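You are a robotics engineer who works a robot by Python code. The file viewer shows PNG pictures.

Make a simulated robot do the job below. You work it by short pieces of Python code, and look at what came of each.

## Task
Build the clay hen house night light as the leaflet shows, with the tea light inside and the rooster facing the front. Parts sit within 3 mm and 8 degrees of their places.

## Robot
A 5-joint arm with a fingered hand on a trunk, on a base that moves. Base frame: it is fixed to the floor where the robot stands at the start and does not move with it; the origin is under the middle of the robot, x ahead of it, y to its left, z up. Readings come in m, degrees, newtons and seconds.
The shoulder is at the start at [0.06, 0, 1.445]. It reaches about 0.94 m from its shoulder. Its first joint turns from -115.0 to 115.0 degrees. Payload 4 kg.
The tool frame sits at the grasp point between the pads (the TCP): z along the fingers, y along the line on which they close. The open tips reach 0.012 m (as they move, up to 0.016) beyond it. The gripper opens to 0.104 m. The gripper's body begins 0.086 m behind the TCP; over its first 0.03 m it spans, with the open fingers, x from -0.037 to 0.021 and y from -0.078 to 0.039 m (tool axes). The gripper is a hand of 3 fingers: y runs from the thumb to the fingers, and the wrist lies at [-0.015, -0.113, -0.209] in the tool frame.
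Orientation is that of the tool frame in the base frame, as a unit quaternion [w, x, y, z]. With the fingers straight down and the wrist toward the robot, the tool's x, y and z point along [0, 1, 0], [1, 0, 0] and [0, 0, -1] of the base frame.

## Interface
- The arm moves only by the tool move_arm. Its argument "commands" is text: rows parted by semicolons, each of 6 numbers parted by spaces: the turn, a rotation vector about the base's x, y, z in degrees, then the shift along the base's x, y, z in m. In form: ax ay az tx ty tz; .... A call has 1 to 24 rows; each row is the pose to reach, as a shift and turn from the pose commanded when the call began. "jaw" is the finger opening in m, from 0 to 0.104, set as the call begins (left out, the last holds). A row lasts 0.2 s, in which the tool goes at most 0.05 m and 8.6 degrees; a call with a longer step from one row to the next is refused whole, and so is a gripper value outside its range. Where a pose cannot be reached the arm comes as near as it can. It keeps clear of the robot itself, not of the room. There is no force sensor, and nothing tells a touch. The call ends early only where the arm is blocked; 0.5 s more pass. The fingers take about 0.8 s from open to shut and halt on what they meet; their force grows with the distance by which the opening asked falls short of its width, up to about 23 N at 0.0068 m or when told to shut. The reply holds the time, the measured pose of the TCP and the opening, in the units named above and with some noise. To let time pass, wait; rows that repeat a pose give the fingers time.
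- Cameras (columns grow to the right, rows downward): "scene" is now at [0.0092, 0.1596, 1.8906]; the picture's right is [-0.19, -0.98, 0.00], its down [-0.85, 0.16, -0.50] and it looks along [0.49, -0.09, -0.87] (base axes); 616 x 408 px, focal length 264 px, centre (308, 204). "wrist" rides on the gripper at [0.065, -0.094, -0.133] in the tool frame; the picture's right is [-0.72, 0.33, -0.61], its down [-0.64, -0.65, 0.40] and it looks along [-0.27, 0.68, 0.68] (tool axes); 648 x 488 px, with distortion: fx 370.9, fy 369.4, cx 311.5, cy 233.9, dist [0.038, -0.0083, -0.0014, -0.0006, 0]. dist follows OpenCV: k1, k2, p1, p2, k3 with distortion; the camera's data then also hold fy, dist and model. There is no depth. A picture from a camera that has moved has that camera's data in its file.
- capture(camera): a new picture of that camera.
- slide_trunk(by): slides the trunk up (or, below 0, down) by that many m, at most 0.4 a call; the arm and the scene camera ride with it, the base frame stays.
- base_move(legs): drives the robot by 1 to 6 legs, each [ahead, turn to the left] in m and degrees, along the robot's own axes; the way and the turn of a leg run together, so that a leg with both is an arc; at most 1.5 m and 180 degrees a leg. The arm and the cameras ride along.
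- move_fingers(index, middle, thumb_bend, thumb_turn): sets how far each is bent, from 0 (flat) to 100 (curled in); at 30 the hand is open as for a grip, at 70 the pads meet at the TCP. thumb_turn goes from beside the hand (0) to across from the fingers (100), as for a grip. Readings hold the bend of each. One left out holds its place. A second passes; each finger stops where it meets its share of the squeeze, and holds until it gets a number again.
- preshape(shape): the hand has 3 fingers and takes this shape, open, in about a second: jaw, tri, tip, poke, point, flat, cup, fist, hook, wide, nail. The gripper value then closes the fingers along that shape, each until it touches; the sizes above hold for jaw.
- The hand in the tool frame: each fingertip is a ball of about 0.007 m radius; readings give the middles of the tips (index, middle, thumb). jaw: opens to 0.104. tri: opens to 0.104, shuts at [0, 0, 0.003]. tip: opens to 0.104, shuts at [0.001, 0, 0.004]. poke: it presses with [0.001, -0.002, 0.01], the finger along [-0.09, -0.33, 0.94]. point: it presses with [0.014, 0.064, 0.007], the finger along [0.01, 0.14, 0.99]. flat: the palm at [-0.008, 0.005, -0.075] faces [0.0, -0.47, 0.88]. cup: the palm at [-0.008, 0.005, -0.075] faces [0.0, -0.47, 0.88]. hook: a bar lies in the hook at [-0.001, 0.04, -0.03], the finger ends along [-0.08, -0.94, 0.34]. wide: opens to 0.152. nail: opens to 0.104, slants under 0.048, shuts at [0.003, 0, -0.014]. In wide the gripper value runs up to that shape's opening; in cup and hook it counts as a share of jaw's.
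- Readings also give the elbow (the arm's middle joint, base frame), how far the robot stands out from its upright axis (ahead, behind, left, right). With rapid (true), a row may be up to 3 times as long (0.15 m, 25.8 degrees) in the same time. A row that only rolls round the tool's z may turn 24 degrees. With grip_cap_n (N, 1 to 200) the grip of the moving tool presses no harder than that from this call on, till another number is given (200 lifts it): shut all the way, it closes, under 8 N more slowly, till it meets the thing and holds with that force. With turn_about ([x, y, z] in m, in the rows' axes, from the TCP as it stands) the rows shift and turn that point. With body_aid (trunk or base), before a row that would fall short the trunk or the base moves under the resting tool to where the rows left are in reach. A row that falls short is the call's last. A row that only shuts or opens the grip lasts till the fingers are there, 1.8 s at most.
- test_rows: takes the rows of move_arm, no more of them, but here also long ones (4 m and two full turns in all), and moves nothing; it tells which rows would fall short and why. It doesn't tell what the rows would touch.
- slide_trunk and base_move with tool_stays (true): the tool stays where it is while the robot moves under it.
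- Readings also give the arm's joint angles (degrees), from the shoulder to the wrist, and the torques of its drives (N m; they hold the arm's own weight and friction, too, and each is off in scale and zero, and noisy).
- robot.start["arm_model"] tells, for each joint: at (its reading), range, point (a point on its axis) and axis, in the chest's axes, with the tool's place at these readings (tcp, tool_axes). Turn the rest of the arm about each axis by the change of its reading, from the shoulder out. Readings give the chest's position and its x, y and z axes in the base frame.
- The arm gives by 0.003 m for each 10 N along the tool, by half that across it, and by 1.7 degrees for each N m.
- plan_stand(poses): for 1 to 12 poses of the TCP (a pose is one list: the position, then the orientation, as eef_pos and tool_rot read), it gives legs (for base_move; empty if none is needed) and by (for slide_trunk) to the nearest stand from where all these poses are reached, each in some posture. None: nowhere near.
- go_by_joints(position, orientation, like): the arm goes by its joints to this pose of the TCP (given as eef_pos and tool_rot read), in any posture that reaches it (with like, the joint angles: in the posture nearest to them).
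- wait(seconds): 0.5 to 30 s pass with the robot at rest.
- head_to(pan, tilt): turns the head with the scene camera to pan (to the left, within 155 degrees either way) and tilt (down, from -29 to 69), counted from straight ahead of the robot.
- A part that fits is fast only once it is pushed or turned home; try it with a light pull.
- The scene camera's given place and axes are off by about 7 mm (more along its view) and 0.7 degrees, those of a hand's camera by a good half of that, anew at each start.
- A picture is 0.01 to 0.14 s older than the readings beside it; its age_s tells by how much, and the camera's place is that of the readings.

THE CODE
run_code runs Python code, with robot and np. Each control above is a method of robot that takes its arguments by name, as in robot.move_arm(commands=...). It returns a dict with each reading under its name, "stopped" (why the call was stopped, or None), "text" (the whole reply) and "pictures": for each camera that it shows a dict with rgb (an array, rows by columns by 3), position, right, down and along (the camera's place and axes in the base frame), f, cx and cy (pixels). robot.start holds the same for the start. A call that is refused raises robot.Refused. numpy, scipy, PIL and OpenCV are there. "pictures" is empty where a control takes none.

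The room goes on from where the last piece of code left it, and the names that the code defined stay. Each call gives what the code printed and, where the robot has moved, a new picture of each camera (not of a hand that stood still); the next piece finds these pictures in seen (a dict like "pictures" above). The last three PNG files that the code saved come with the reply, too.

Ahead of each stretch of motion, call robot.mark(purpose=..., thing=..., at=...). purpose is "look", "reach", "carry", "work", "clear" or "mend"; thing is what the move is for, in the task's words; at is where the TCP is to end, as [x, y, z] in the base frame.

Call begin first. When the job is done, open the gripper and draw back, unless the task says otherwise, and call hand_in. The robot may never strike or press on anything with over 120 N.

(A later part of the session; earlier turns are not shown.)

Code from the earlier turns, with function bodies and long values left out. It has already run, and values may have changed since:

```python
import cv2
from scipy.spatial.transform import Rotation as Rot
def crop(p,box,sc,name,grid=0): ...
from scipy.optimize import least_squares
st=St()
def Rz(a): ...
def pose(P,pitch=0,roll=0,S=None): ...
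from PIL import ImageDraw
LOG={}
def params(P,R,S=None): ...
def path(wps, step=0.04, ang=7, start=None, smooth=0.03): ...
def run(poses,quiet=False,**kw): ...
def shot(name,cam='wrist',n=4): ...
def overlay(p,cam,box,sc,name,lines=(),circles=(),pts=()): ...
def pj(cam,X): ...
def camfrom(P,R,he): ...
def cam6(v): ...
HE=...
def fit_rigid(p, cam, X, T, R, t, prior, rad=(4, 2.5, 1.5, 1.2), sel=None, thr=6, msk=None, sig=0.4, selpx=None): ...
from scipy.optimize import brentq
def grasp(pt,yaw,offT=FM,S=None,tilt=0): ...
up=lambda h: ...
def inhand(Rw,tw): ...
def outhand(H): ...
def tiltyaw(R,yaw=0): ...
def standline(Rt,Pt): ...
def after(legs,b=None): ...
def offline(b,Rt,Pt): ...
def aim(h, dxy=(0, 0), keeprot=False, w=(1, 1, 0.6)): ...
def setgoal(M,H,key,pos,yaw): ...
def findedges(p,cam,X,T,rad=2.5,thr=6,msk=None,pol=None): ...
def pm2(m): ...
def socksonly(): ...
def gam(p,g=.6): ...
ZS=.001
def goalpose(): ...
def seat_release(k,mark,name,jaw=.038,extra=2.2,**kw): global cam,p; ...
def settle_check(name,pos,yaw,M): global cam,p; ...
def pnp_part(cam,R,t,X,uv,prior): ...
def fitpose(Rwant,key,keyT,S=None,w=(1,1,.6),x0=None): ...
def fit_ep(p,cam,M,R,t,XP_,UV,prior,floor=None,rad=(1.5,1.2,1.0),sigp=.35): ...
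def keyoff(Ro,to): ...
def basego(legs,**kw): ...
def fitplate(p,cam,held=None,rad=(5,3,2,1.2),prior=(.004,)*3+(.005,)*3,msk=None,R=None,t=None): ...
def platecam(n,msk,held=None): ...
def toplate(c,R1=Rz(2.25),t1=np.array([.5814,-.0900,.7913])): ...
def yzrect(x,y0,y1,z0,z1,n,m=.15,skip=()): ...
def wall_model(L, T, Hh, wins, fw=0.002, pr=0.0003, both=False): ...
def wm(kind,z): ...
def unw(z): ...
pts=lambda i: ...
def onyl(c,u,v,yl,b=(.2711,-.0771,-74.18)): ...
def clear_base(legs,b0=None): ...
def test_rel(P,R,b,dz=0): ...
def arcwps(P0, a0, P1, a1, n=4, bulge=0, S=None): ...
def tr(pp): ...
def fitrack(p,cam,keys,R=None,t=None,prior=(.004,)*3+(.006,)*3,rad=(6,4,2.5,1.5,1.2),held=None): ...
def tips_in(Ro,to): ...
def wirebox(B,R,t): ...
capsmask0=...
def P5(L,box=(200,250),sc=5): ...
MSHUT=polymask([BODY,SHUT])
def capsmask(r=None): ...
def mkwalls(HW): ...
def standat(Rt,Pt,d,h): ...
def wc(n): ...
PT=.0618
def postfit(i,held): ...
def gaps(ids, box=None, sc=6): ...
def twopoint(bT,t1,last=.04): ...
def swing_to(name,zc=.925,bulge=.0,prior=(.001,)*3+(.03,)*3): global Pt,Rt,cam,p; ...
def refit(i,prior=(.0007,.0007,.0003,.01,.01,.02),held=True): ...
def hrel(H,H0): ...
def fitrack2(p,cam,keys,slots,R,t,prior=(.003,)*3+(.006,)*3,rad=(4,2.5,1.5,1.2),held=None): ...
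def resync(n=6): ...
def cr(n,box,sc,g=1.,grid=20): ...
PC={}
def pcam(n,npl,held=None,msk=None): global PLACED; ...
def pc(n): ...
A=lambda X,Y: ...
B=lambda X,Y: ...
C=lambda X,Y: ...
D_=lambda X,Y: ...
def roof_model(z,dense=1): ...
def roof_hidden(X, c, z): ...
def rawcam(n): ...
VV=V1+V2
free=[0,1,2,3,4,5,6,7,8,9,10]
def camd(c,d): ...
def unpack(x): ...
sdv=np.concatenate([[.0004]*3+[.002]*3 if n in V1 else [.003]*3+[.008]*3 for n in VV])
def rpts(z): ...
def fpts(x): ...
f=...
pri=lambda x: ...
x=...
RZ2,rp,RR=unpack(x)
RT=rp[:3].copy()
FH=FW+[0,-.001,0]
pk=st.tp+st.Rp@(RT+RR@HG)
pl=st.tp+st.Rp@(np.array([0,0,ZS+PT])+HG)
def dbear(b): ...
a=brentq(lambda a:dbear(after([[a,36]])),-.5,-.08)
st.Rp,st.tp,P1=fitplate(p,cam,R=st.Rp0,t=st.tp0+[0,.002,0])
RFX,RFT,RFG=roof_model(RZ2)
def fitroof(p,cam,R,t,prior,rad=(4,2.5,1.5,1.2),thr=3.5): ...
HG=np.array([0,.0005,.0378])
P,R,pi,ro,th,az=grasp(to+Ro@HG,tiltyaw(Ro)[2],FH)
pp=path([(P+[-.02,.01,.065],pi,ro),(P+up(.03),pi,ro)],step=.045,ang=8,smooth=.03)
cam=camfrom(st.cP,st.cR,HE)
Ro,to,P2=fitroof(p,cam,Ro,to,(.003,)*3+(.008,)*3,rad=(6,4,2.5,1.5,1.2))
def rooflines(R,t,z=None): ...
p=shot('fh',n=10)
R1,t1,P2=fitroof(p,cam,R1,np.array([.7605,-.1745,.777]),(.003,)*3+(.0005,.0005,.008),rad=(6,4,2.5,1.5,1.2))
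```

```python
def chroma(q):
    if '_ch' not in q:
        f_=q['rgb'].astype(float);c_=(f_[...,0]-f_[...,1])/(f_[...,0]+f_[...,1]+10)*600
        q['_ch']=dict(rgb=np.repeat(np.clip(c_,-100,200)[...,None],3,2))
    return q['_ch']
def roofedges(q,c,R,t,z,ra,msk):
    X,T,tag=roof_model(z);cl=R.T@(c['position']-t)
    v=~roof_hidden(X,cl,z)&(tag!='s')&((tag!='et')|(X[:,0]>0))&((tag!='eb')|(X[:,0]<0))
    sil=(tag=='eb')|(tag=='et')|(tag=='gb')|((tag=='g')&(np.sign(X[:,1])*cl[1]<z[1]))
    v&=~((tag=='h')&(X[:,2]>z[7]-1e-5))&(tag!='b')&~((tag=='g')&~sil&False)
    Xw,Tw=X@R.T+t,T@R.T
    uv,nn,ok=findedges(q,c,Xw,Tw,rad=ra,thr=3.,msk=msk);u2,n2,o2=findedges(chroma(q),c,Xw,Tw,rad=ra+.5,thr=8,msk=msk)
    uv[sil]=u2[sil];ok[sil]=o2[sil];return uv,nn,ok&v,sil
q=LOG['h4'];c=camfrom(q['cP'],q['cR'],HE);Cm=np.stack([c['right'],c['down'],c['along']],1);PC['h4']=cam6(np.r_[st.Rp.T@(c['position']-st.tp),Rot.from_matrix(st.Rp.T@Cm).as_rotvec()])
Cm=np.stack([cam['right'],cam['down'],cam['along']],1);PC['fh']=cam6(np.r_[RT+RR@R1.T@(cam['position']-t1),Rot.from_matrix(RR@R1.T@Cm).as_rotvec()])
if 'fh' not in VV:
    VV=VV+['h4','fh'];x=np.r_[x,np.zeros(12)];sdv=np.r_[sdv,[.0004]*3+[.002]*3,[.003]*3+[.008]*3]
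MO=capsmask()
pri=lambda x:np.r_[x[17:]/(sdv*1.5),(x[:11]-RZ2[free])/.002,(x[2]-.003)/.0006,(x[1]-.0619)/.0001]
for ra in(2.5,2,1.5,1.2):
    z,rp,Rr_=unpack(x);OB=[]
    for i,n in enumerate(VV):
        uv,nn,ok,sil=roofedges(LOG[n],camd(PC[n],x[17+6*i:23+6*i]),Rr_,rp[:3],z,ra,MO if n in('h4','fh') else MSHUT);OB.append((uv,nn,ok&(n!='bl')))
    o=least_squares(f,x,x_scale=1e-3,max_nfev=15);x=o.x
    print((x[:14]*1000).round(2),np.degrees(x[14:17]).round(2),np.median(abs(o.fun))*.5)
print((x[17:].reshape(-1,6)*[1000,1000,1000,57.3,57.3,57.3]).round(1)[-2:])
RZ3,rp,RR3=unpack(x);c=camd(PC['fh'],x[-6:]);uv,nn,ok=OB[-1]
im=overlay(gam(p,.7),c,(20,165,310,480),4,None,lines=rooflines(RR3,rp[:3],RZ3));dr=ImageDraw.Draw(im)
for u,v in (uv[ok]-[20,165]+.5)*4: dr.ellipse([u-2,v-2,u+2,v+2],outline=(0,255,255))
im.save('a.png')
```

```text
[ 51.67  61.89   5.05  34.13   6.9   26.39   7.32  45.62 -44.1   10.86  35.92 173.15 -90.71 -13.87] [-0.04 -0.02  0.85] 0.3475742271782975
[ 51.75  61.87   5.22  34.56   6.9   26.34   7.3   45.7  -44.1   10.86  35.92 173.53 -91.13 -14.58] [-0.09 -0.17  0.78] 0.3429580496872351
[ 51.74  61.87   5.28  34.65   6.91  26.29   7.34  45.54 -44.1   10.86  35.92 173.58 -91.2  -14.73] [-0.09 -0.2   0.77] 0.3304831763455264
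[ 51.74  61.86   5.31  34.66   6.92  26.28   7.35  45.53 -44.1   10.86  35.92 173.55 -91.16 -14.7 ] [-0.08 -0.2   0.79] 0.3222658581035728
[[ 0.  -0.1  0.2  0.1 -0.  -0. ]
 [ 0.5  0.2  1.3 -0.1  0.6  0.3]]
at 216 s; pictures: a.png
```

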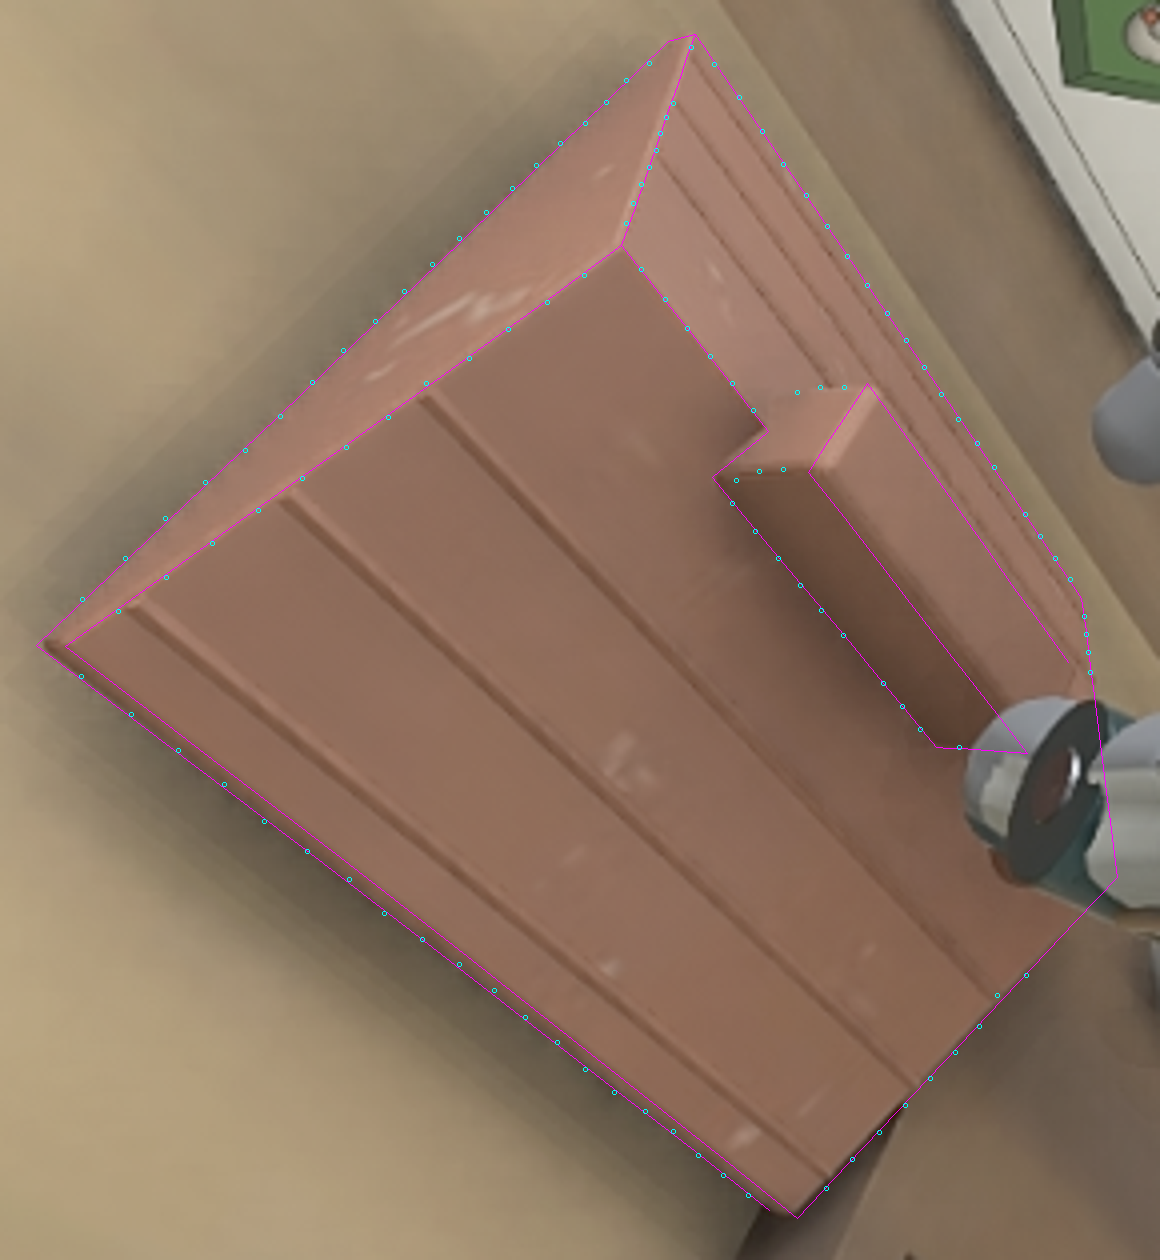

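```python
RZ2=RZ3.copy();RZ2[7]=.0468;RZ2[10]=.0373;RZ2[12]=.0494;RZ2[11]=.004
RFX,RFT,RFG=roof_model(RZ2)
def fitroof(p,cam,R,t,prior,rad=(4,2.5,1.5,1.2),msk=None,quiet=False):
    z=np.zeros(6);prior=np.array(prior,float);ap=lambda z:(Rot.from_rotvec(z[3:]).as_matrix()@R,t+z[:3]);msk=capsmask() if msk is None else msk
    for ra in rad:
        R_,t_=ap(z);uv,n,ok,sil=roofedges(p,cam,R_,t_,RZ2,ra,msk)
        def f(z):
            R_,t_=ap(z);e=((pj(cam,RFX[ok]@R_.T+t_)-uv[ok])*n[ok]).sum(1)/.5;return np.r_[np.sign(e)*np.sqrt(4*np.log1p(e*e/4)) if ra<3 else e*.5,z/prior]
        o=least_squares(f,z,x_scale=1e-3);z=o.x
    sd=np.sqrt(np.diag(np.linalg.inv(o.jac.T@o.jac)));R_,t_=ap(z)
    if not quiet:print(' roof n',ok.sum(),'med px %.2f'%(np.median(abs(o.fun[:-6]))*.5),'d mm',(z[:3]*1000).round(2),'deg',np.degrees(z[3:]).round(2),'sd',(sd[:3]*1000).round(2),np.degrees(sd[3:]).round(2))
    return R_,t_,(RFX@R_.T+t_)[ok]
Ro,to,P2=fitroof(p,cam,R1,t1+up(-.001),(.003,)*3+(.01,)*3);print(to,tiltyaw(Ro))
HG=np.array([0,.0005,.039])
P,R,pi,ro,th,az=grasp(to+Ro@HG,2.8,FH);print(P,pi,ro,th,az)
run([pose(P+up(.018),pi,ro),pose(P+up(.005),pi,ro),pose(P,pi,ro)])
p=shot('fg',n=6);cam=camfrom(st.cP,st.cR,HE)
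Ro,to,P2=fitroof(p,cam,Ro,to,(.002,)*3+(.008,)*3,rad=(6,4,2.5,1.5,1.2));print(to,tiltyaw(Ro));print(tips_in(Ro,to))
overlay(gam(p,.7),cam,(0,120,400,488),3,'a.png',pts=P2)
```

```text
roof n 114 med px 0.37 d mm [-0.5   0.18 -0.1 ] deg [ 0.1  -0.05 -0.59] sd [0.07 0.09 0.12] [0.08 0.08 0.06]
[ 0.7594 -0.174   0.7753] [0.18 0.34 2.18]
[ 0.7605 -0.1702  0.8168] 6.244969405333336 -36.75346545682666 -24.2000550351298 -25.748513212535755
t 216.7 P [ 0.7589 -0.1689  0.8177] err mm [-1.563   1.3305  0.88  ] rot [ 0.2  -0.1  -0.21] w 0.0307 q [ 74.4 100.7  63.4 -27.3 -36.5] chest 1.4457
 roof n 94 med px 0.39 d mm [-0.49 -2.1  -0.83] deg [-0.35  0.89  0.34] sd [0.08 0.1  0.12] [0.08 0.09 0.06]
[ 0.7589 -0.1761  0.7744] [-0.16  1.24  2.52]
[[ 23.6   9.6  37.4]
 [ 22.7  -6.   43.4]
 [-21.6   4.5  39.7]]
at 217 s; pictures: scene, wrist, a.png
```

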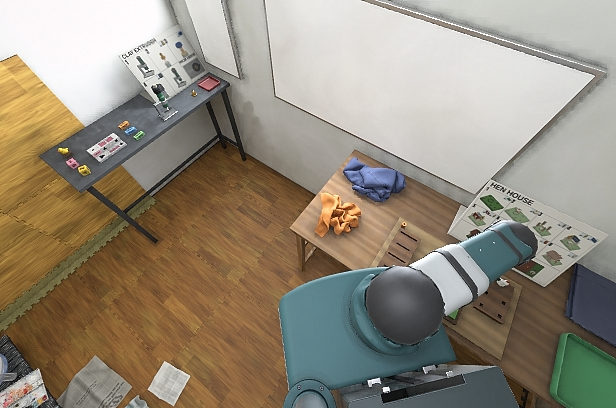

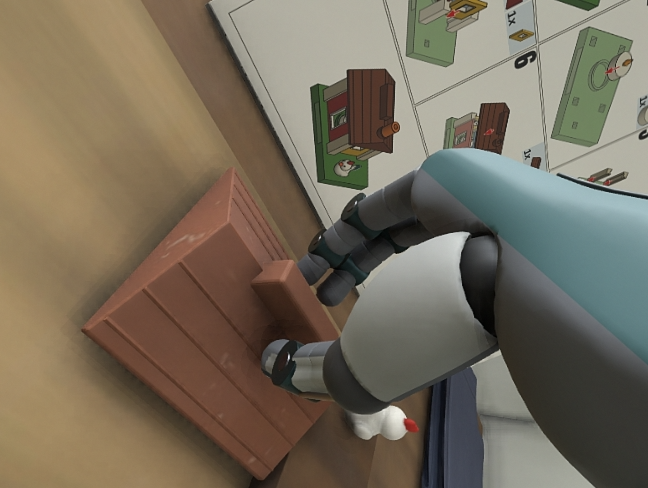

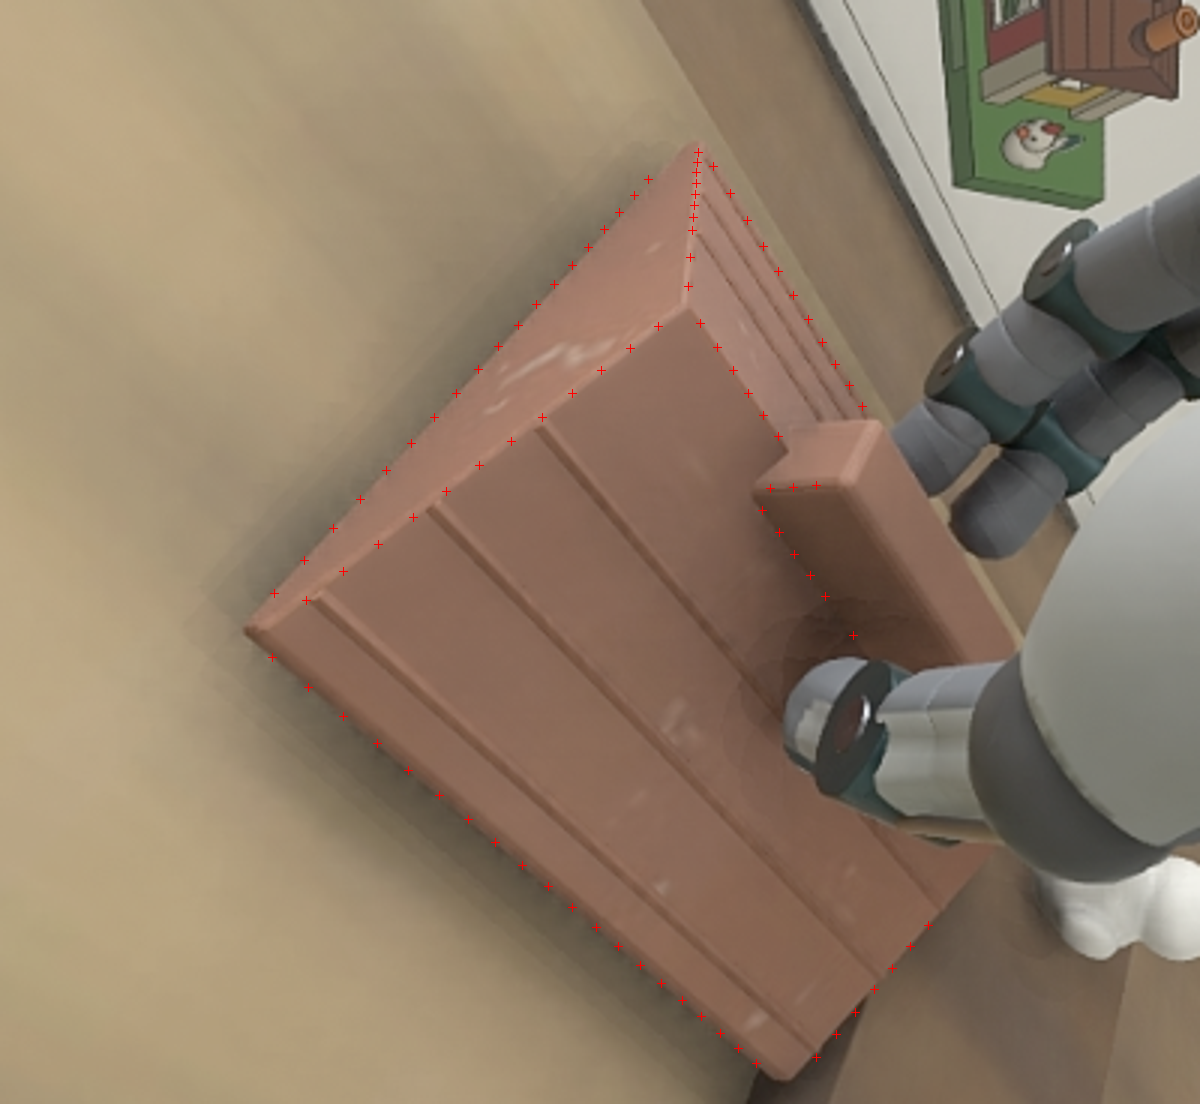

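```python
r=run([pose(st.cP+[0,-.002,-.0007],pi,ro)]*4,jaw=0,grip_cap_n=14);print(r['fingertips'],r['joint torques'],r['bend'])
p=shot('fc',n=6);cam=camfrom(st.cP,st.cR,HE)
st.mask=np.minimum(MSHUT,capsmask0())
Ro,to,P2=fitroof(p,cam,Ro,to,(.002,)*3+(.008,)*3);print(to,tiltyaw(Ro));print(tips_in(Ro,to));H0=inhand(Ro,to)
robot.mark(purpose='carry',thing='roof',at=list(pl+up(.003)))
P0=st.cP.copy()
r=run([pose(P0+up(h),pi,ro) for h in(.003,.008,.015)]);print(r['fingertips'],r['joint torques'],r['bend'])
p=shot('fl',n=6);cam=camfrom(st.cP,st.cR,HE)
Ro,to,P2=fitroof(p,cam,*outhand(H0),(.002,)*3+(.03,)*3,rad=(8,6,4,2.5,1.5,1.2));print(to,tiltyaw(Ro));print(tips_in(Ro,to))
overlay(gam(p,.7),cam,(0,120,400,488),3,'a.png',pts=P2)
```

```text
t 218.6 P [ 0.7606 -0.1713  0.8172] err mm [0.137  0.9305 1.08  ] rot [ 0.12 -0.18 -0.01] w 0.0101 q [ 74.5 100.9  62.9 -27.2 -36.5] chest 1.4457
[[0.0058, 0.012, 0.0035], [-0.0113, 0.0111, 0.0041], [0.001, -0.0136, 0.0026]] [-0.42, -19.33, -0.04, -2.06, 0.07, -0.35, 0.13] [67.0, 67.0, 66.0, 100.0]
 roof n 95 med px 0.46 d mm [-1.04  0.5   0.09] deg [ 0.1  -0.22 -0.55] sd [0.07 0.1  0.11] [0.08 0.09 0.06]
[ 0.7579 -0.1756  0.7745] [-0.05  1.01  1.97]
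[[ 14.    7.2  36.3]
 [ 13.2  -8.6  42.7]
 [-11.6   2.9  38.6]]
t 219.7 P [ 0.7596 -0.1732  0.8309] err mm [-0.863  -0.9695 -0.22  ] rot [ 0.02 -0.   -0.3 ] w 0.0101 q [ 74.7  98.   66.5 -27.8 -36.7] chest 1.4457
[[0.0053, 0.0112, 0.003], [-0.0113, 0.0111, 0.0041], [0.001, -0.0136, 0.0026]] [0.17, -21.08, 0.01, -4.28, 0.04, -0.87, 0.13] [68.0, 67.0, 66.0, 100.0]
 roof n 92 med px 0.42 d mm [-1.36  0.43 -0.27] deg [ 0.31  2.2  -1.  ] sd [0.07 0.09 0.11] [0.08 0.09 0.06]
[ 0.7565 -0.1752  0.7893] [0.3  3.21 0.97]
[[ 13.    7.   37.7]
 [ 13.   -8.6  43.6]
 [-11.8   2.5  38.5]]
at 220 s; pictures: scene, wrist, a.png
```

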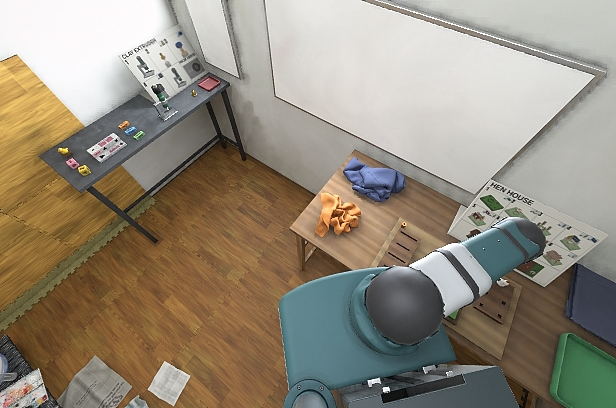

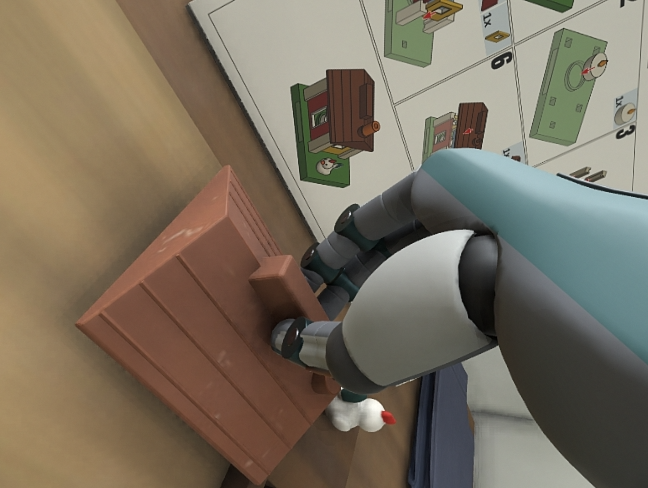

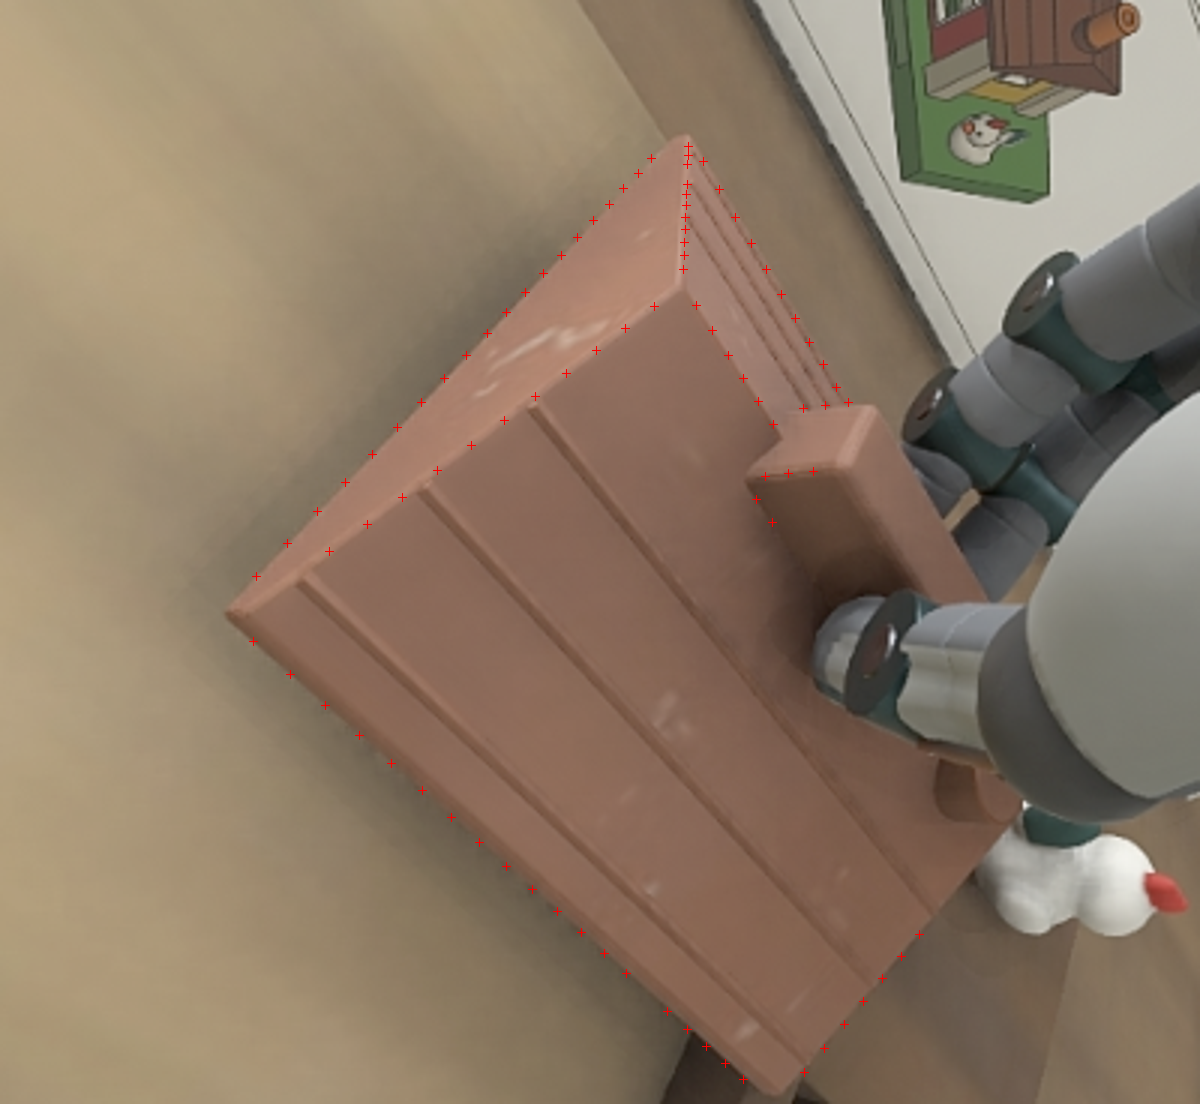

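```python
RBOX=[((-.0517,-.0619,0),(.0517,.0619,.0053)),((-.035,-.0619,0),(.035,.0619,.0148)),((-.018,-.0619,0),(.018,.0619,.0244))]
ROOF=(RFX,RFT,RBOX)
# the fit in this view reads about 0.7 degree too much tip: take that off
Ro_=Rot.from_rotvec(np.radians([0,-.7,0])).as_matrix()@Ro
setgoal(ROOF,inhand(Ro_,to),[0,0,0],[0,0,ZS+PT],0);st.x0=None
Rt,Pt=goalpose();print(standline(Rt,Pt),'off line',offline(after([]),Rt,Pt))
P,pi,ro=aim(.02,w=(1,1,1))
a0=params(st.cP,st.cR)[:2]
pp=path([(st.cP+[0,0,.05],*a0),(np.r_[st.cP[:2]+[-.03,.012],P[2]+.002],*a0),(P,pi,ro)],step=.035,smooth=.03);print(np.array([q[0] for q in pp]).round(3),tr(pp))
```

```text
(array([ 0.4569, -0.023 ,  1.0888]), np.float64(-23.523397621783353), np.float64(45.359496187963096)) off line 0.018183337129058827
 aim [ 0.5837 -0.0861  0.9166] 8.33 -37.35 left [-1.16  0.56 -1.05]
[[ 0.76  -0.172  0.847]
 [ 0.757 -0.171  0.879]
 [ 0.74  -0.164  0.906]
 [ 0.714 -0.152  0.918]
 [ 0.685 -0.137  0.918]
 [ 0.656 -0.123  0.918]
 [ 0.627 -0.108  0.917]
 [ 0.598 -0.093  0.917]
 [ 0.584 -0.086  0.917]] every row is in reach
at 220 s; pictures: scene, wrist
```

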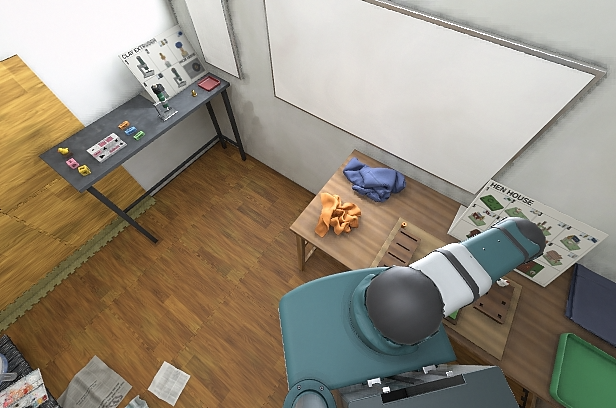

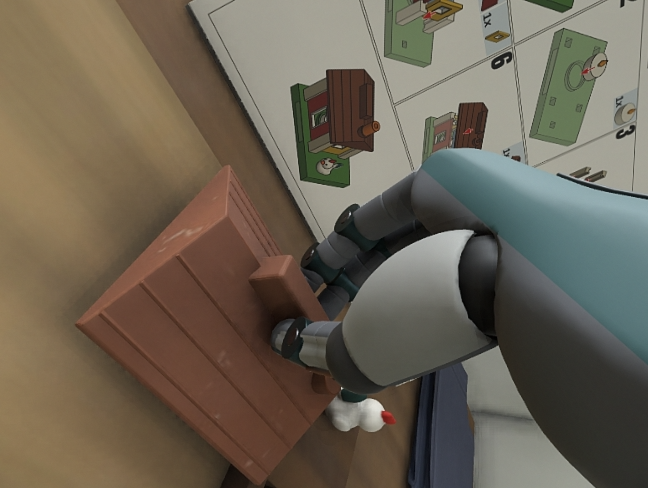

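```python
r=run(pp);print(r['fingertips'],r['joint torques'])
def measure_roof(name,box=(0,120,400,488),sc=3,rad=(6,4,2.5,1.5,1.2),n=8):
    global p,cam
    p=shot(name,n=n);cam=camfrom(st.cP,st.cR,HE)
    Ro,to,P2=fitroof(p,cam,*outhand(st.H),(.002,)*3+(.03,)*3,rad=rad);st.H=inhand(Ro,to)
    hull=cv2.convexHull(pj(cam,np.vstack(rooflines(Ro,to)+[np.array([[x,y,z] for x in(-.052,.052) for y in(-.062,.062) for z in(0,.005)])@Ro.T+to])).round().astype(np.int32))
    m_=capsmask().copy();cv2.fillPoly(m_,[hull],0);cv2.polylines(m_,[hull],True,0,7)
    st.Rp,st.tp,P1=fitplate(p,cam,None,msk=m_)
    print(name,end=' ');k=keyoff(Ro,to);print(tips_in(Ro,to).ravel())
    overlay(gam(p,.8),cam,box,sc,'a.png',pts=np.vstack([P1,P2]));return k
k=measure_roof('fa')
```

```text
t 222.0 P [ 0.584  -0.085   0.9173] err mm [0.3381 1.1265 0.7087] rot [-0.06 -0.09 -0.11] w 0.0101 q [ 74.5  81.9 117.7 -65.  -37.3] chest 1.4457
[[0.0053, 0.0112, 0.003], [-0.0113, 0.0111, 0.0041], [0.0001, -0.0135, 0.0027]] [-0.53, -17.06, 0.09, 1.34, 0.0, -1.03, 0.2]
 roof n 95 med px 0.20 d mm [ 1.01 -1.45 -0.47] deg [-1.14 -0.14 -1.22] sd [0.07 0.09 0.11] [0.08 0.1  0.06]
 fit n 260 med px 0.22 d mm [-0.1   0.04  0.01] deg [ 0.05  0.09 -0.04] sd [0.04 0.06 0.15] [0.06 0.05 0.02]
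  plate moved [-0.57 -0.89 -1.07] [ 0.08  0.03 -0.21]
fa key off mm [ 1.52 -0.5  20.62] turn [-2.34  0.49 -2.07]
[ 12.4   8.   38.2  12.8  -7.7  43.7 -12.2   2.1  39.4]
at 222 s; pictures: scene, wrist, a.png
```

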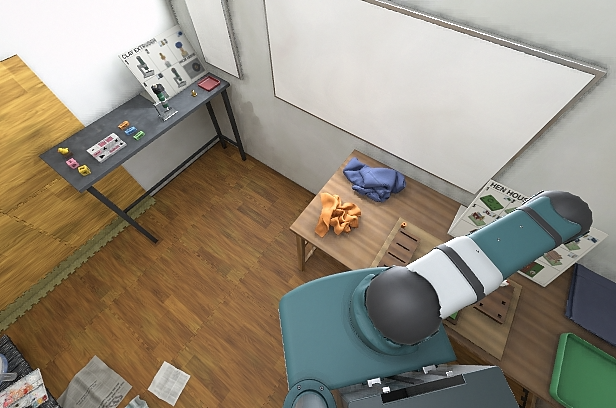

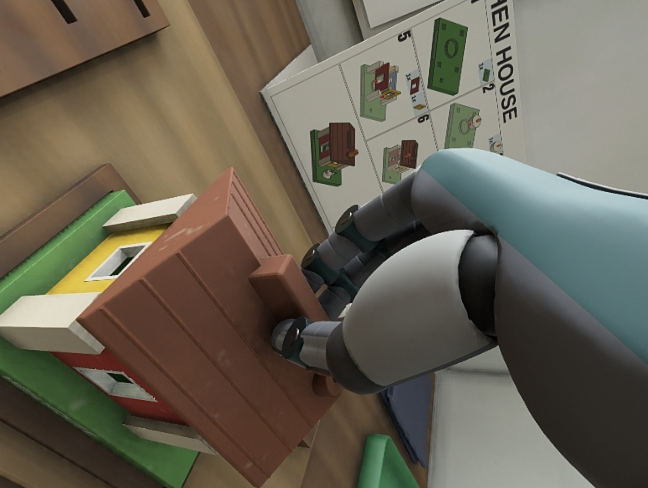

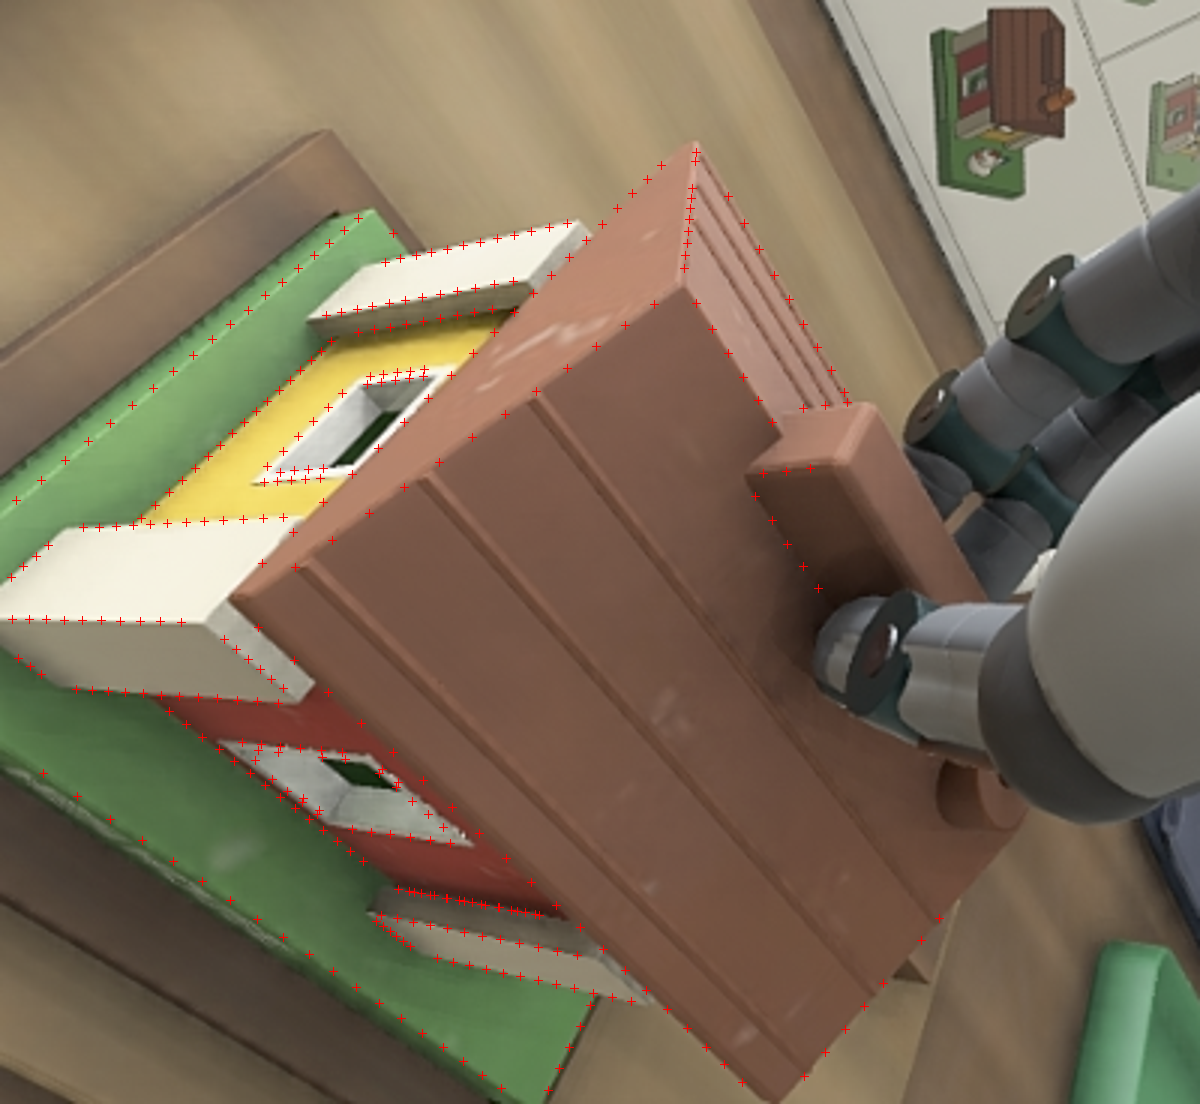

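```python
Rt,Pt=goalpose();a=brentq(lambda a:offline(after([[a,0]]),Rt,Pt),-.3,.3);print('leg',a,standline(Rt,Pt))
basego([[a,0]]);print('off line',offline(after([]),Rt,Pt))
k=measure_roof('fb')
P,pi,ro=aim(.010,w=(1,1,1))
```

```text
leg -0.03653129557912799 (array([ 0.4548, -0.0298,  1.0899]), np.float64(-21.452549546199997), np.float64(44.7512647166276))
stopped None False chest [0.1654 0.0241 1.4451] 48.59 sh [0.2051 0.0691 1.4451]
t 223.4 P [ 0.5596 -0.1132  0.9175] err mm [-0.1057  0.1753  0.9087] rot [-0.06  0.03 -0.24] w 0.0101 q [ 74.5  81.9 117.7 -64.9 -37.3] chest 1.4451
off line 0.0006801520940745015
 roof n 95 med px 0.28 d mm [-0.12  0.2   0.15] deg [-0.06  0.13  0.06] sd [0.07 0.09 0.11] [0.08 0.1  0.06]
 fit n 288 med px 0.30 d mm [-0.17 -0.08  0.11] deg [-0.04  0.02 -0.12] sd [0.08 0.04 0.16] [0.04 0.05 0.03]
  plate moved [-0.65  0.91  1.42] [-0.09 -0.34  0.02]
fb key off mm [-22.54 -27.63  19.42] turn [-2.3   0.96 -2.09]
[ 12.4   7.7  38.   12.8  -7.9  43.6 -12.1   1.9  39.3]
 aim [ 0.5803 -0.0864  0.9074] 8.19 -33.98 left [-0.08  0.03 -0.07]
at 223 s; pictures: scene, wrist, a.png
```

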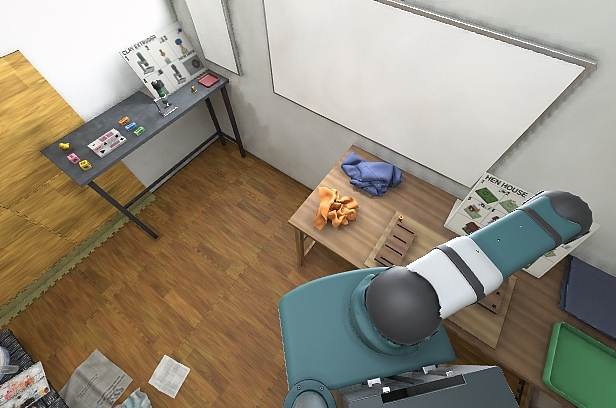

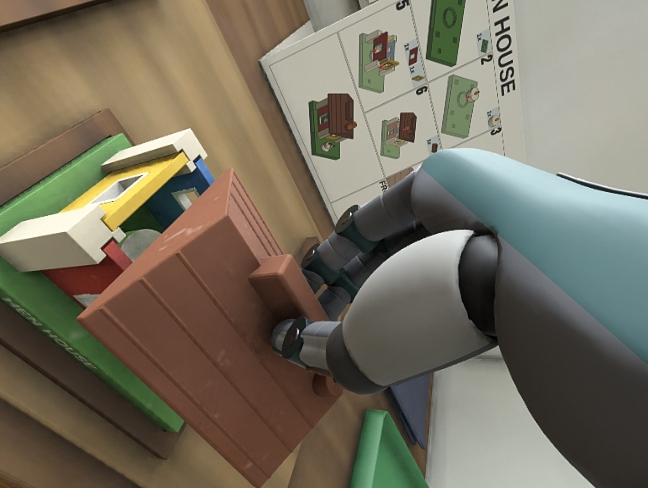

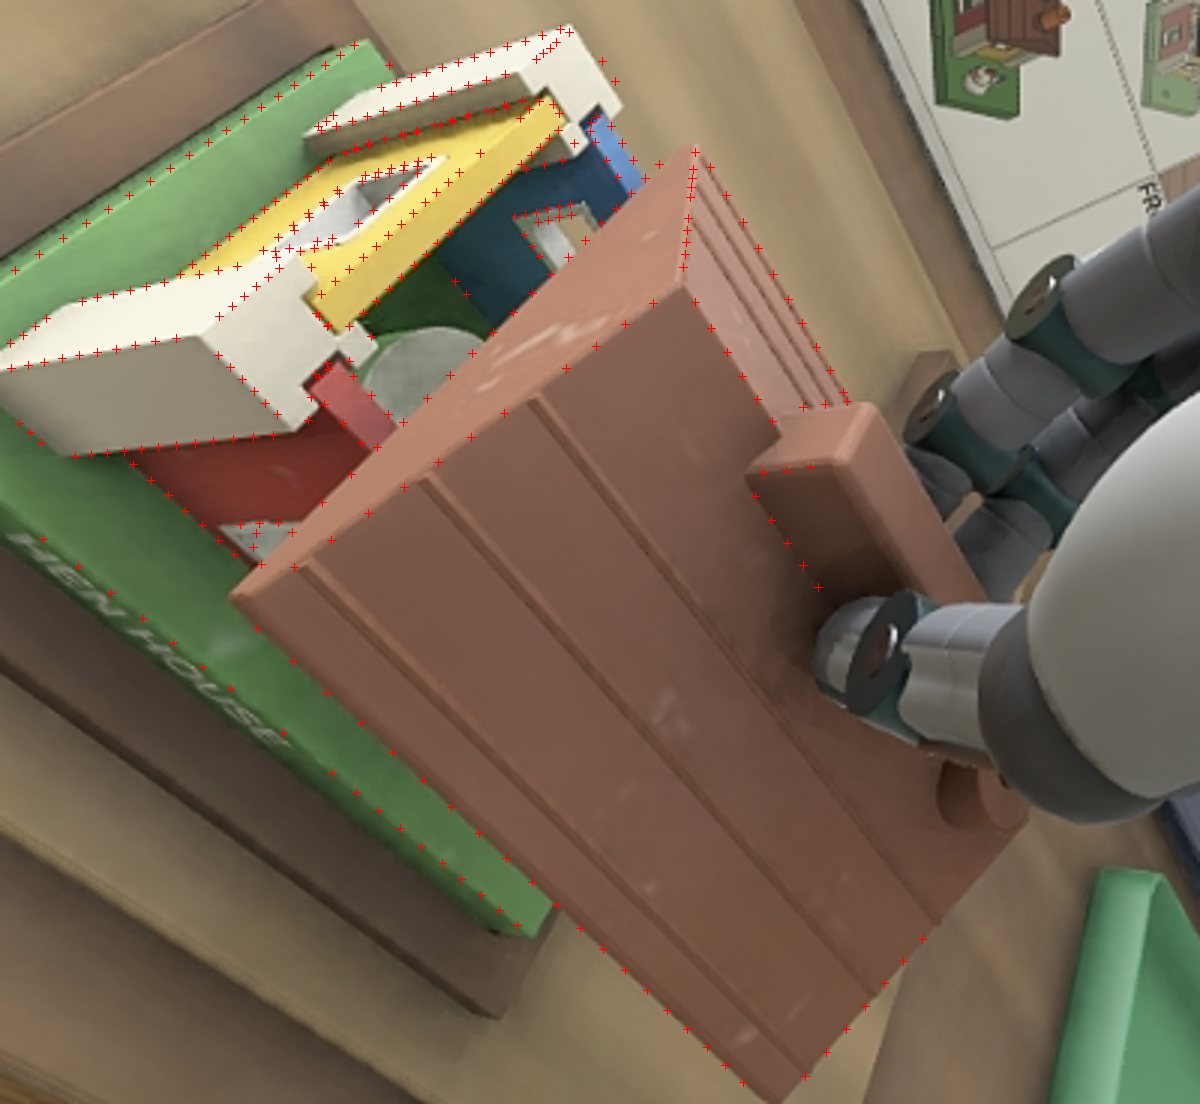

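```python
run(path([(P+up(.009),pi,ro),(P,pi,ro)],step=.015,smooth=.004))
k=measure_roof('fd')
```

```text
t 224.8 P [ 0.5807 -0.0878  0.9078] err mm [ 0.3529 -1.354   0.358 ] rot [-0.08  0.01 -0.03] w 0.0104 q [ 70.1  83.1 115.2 -63.6 -33.9] chest 1.4446
 roof n 91 med px 0.29 d mm [-0.41 -0.04 -0.2 ] deg [0.19 0.71 1.64] sd [0.08 0.09 0.11] [0.08 0.1  0.06]
 fit n 209 med px 0.24 d mm [-0.12  0.03  0.03] deg [ 0.06  0.14 -0.04] sd [0.07 0.07 0.18] [0.08 0.1  0.03]
  plate moved [ 0.43 -0.22 -1.28] [-0.03  0.15 -0.07]
fd key off mm [-1.02  0.19 11.09] turn [0.16 0.6  1.64]
[ 12.6   7.5  38.4  12.5  -8.1  44.  -12.1   2.4  39.3]
at 225 s; pictures: scene, wrist, a.png
```

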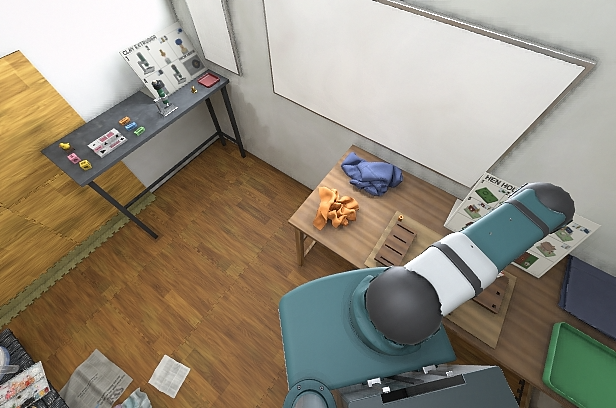

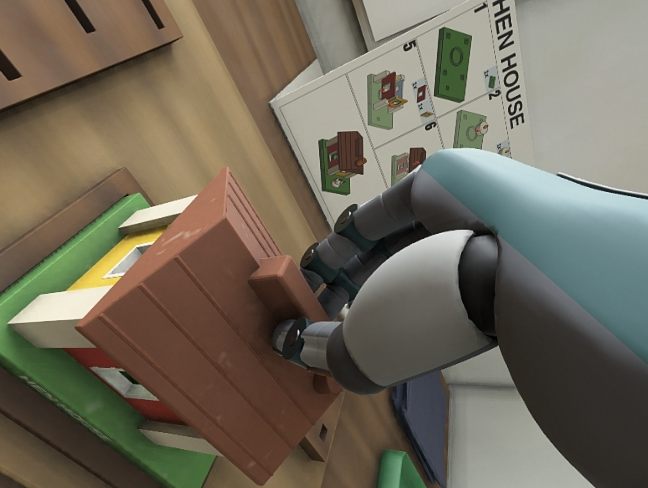

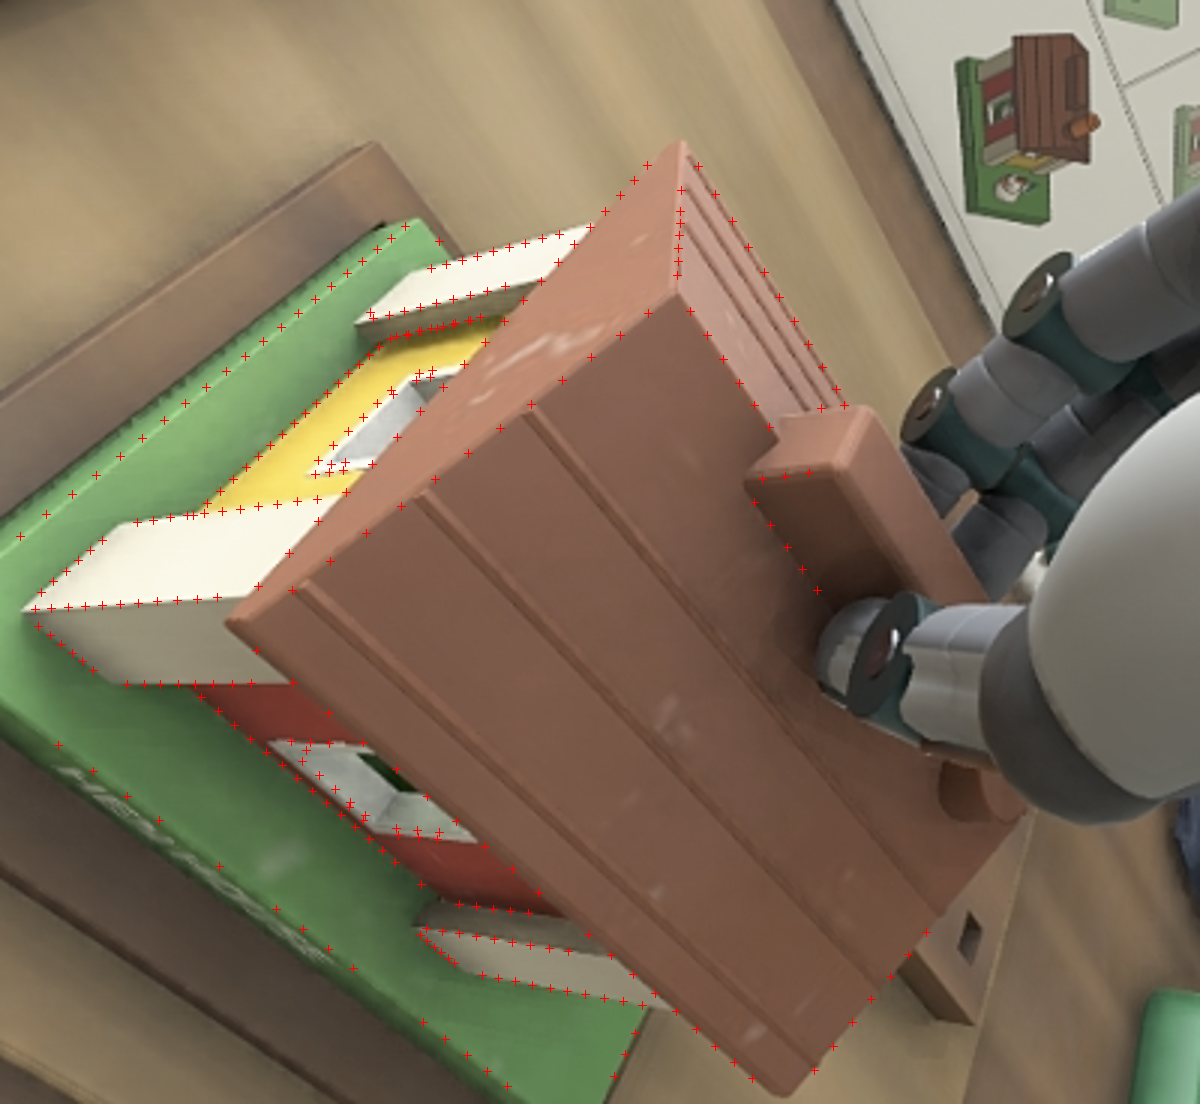

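```python
P,pi,ro=aim(.0088,w=(.6,1,1))
r=run([pose(P+up(.001),pi,ro),pose(P,pi,ro)]);print(r['joint torques'])
k=measure_roof('fe')
```

```text
aim [ 0.5809 -0.0873  0.9052] 8.53 -32.36 left [ 1.08 -0.15  0.34]
t 225.7 P [ 0.5797 -0.0878  0.9051] err mm [-1.194  -0.4809 -0.1236] rot [-0.13 -0.01 -0.2 ] w 0.0104 q [ 70.4  83.7 114.7 -64.  -32.4] chest 1.4446
[-0.4, -17.76, -0.12, 1.29, 0.03, -1.02, 0.11]
 roof n 92 med px 0.29 d mm [ 0.02 -0.04 -0.02] deg [-0.05 -0.07  0.01] sd [0.08 0.09 0.11] [0.08 0.09 0.06]
 fit n 203 med px 0.24 d mm [-0.15  0.08  0.12] deg [ 0.12  0.16 -0.05] sd [0.07 0.07 0.18] [0.09 0.11 0.03]
  plate moved [0.5  0.25 0.22] [0.03 0.03 0.05]
fe key off mm [-0.51 -0.23  8.56] turn [ 0.99 -0.28  0.3 ]
[ 12.6   7.5  38.4  12.5  -8.1  44.  -12.1   2.4  39.3]
at 226 s; pictures: scene, wrist, a.png
```

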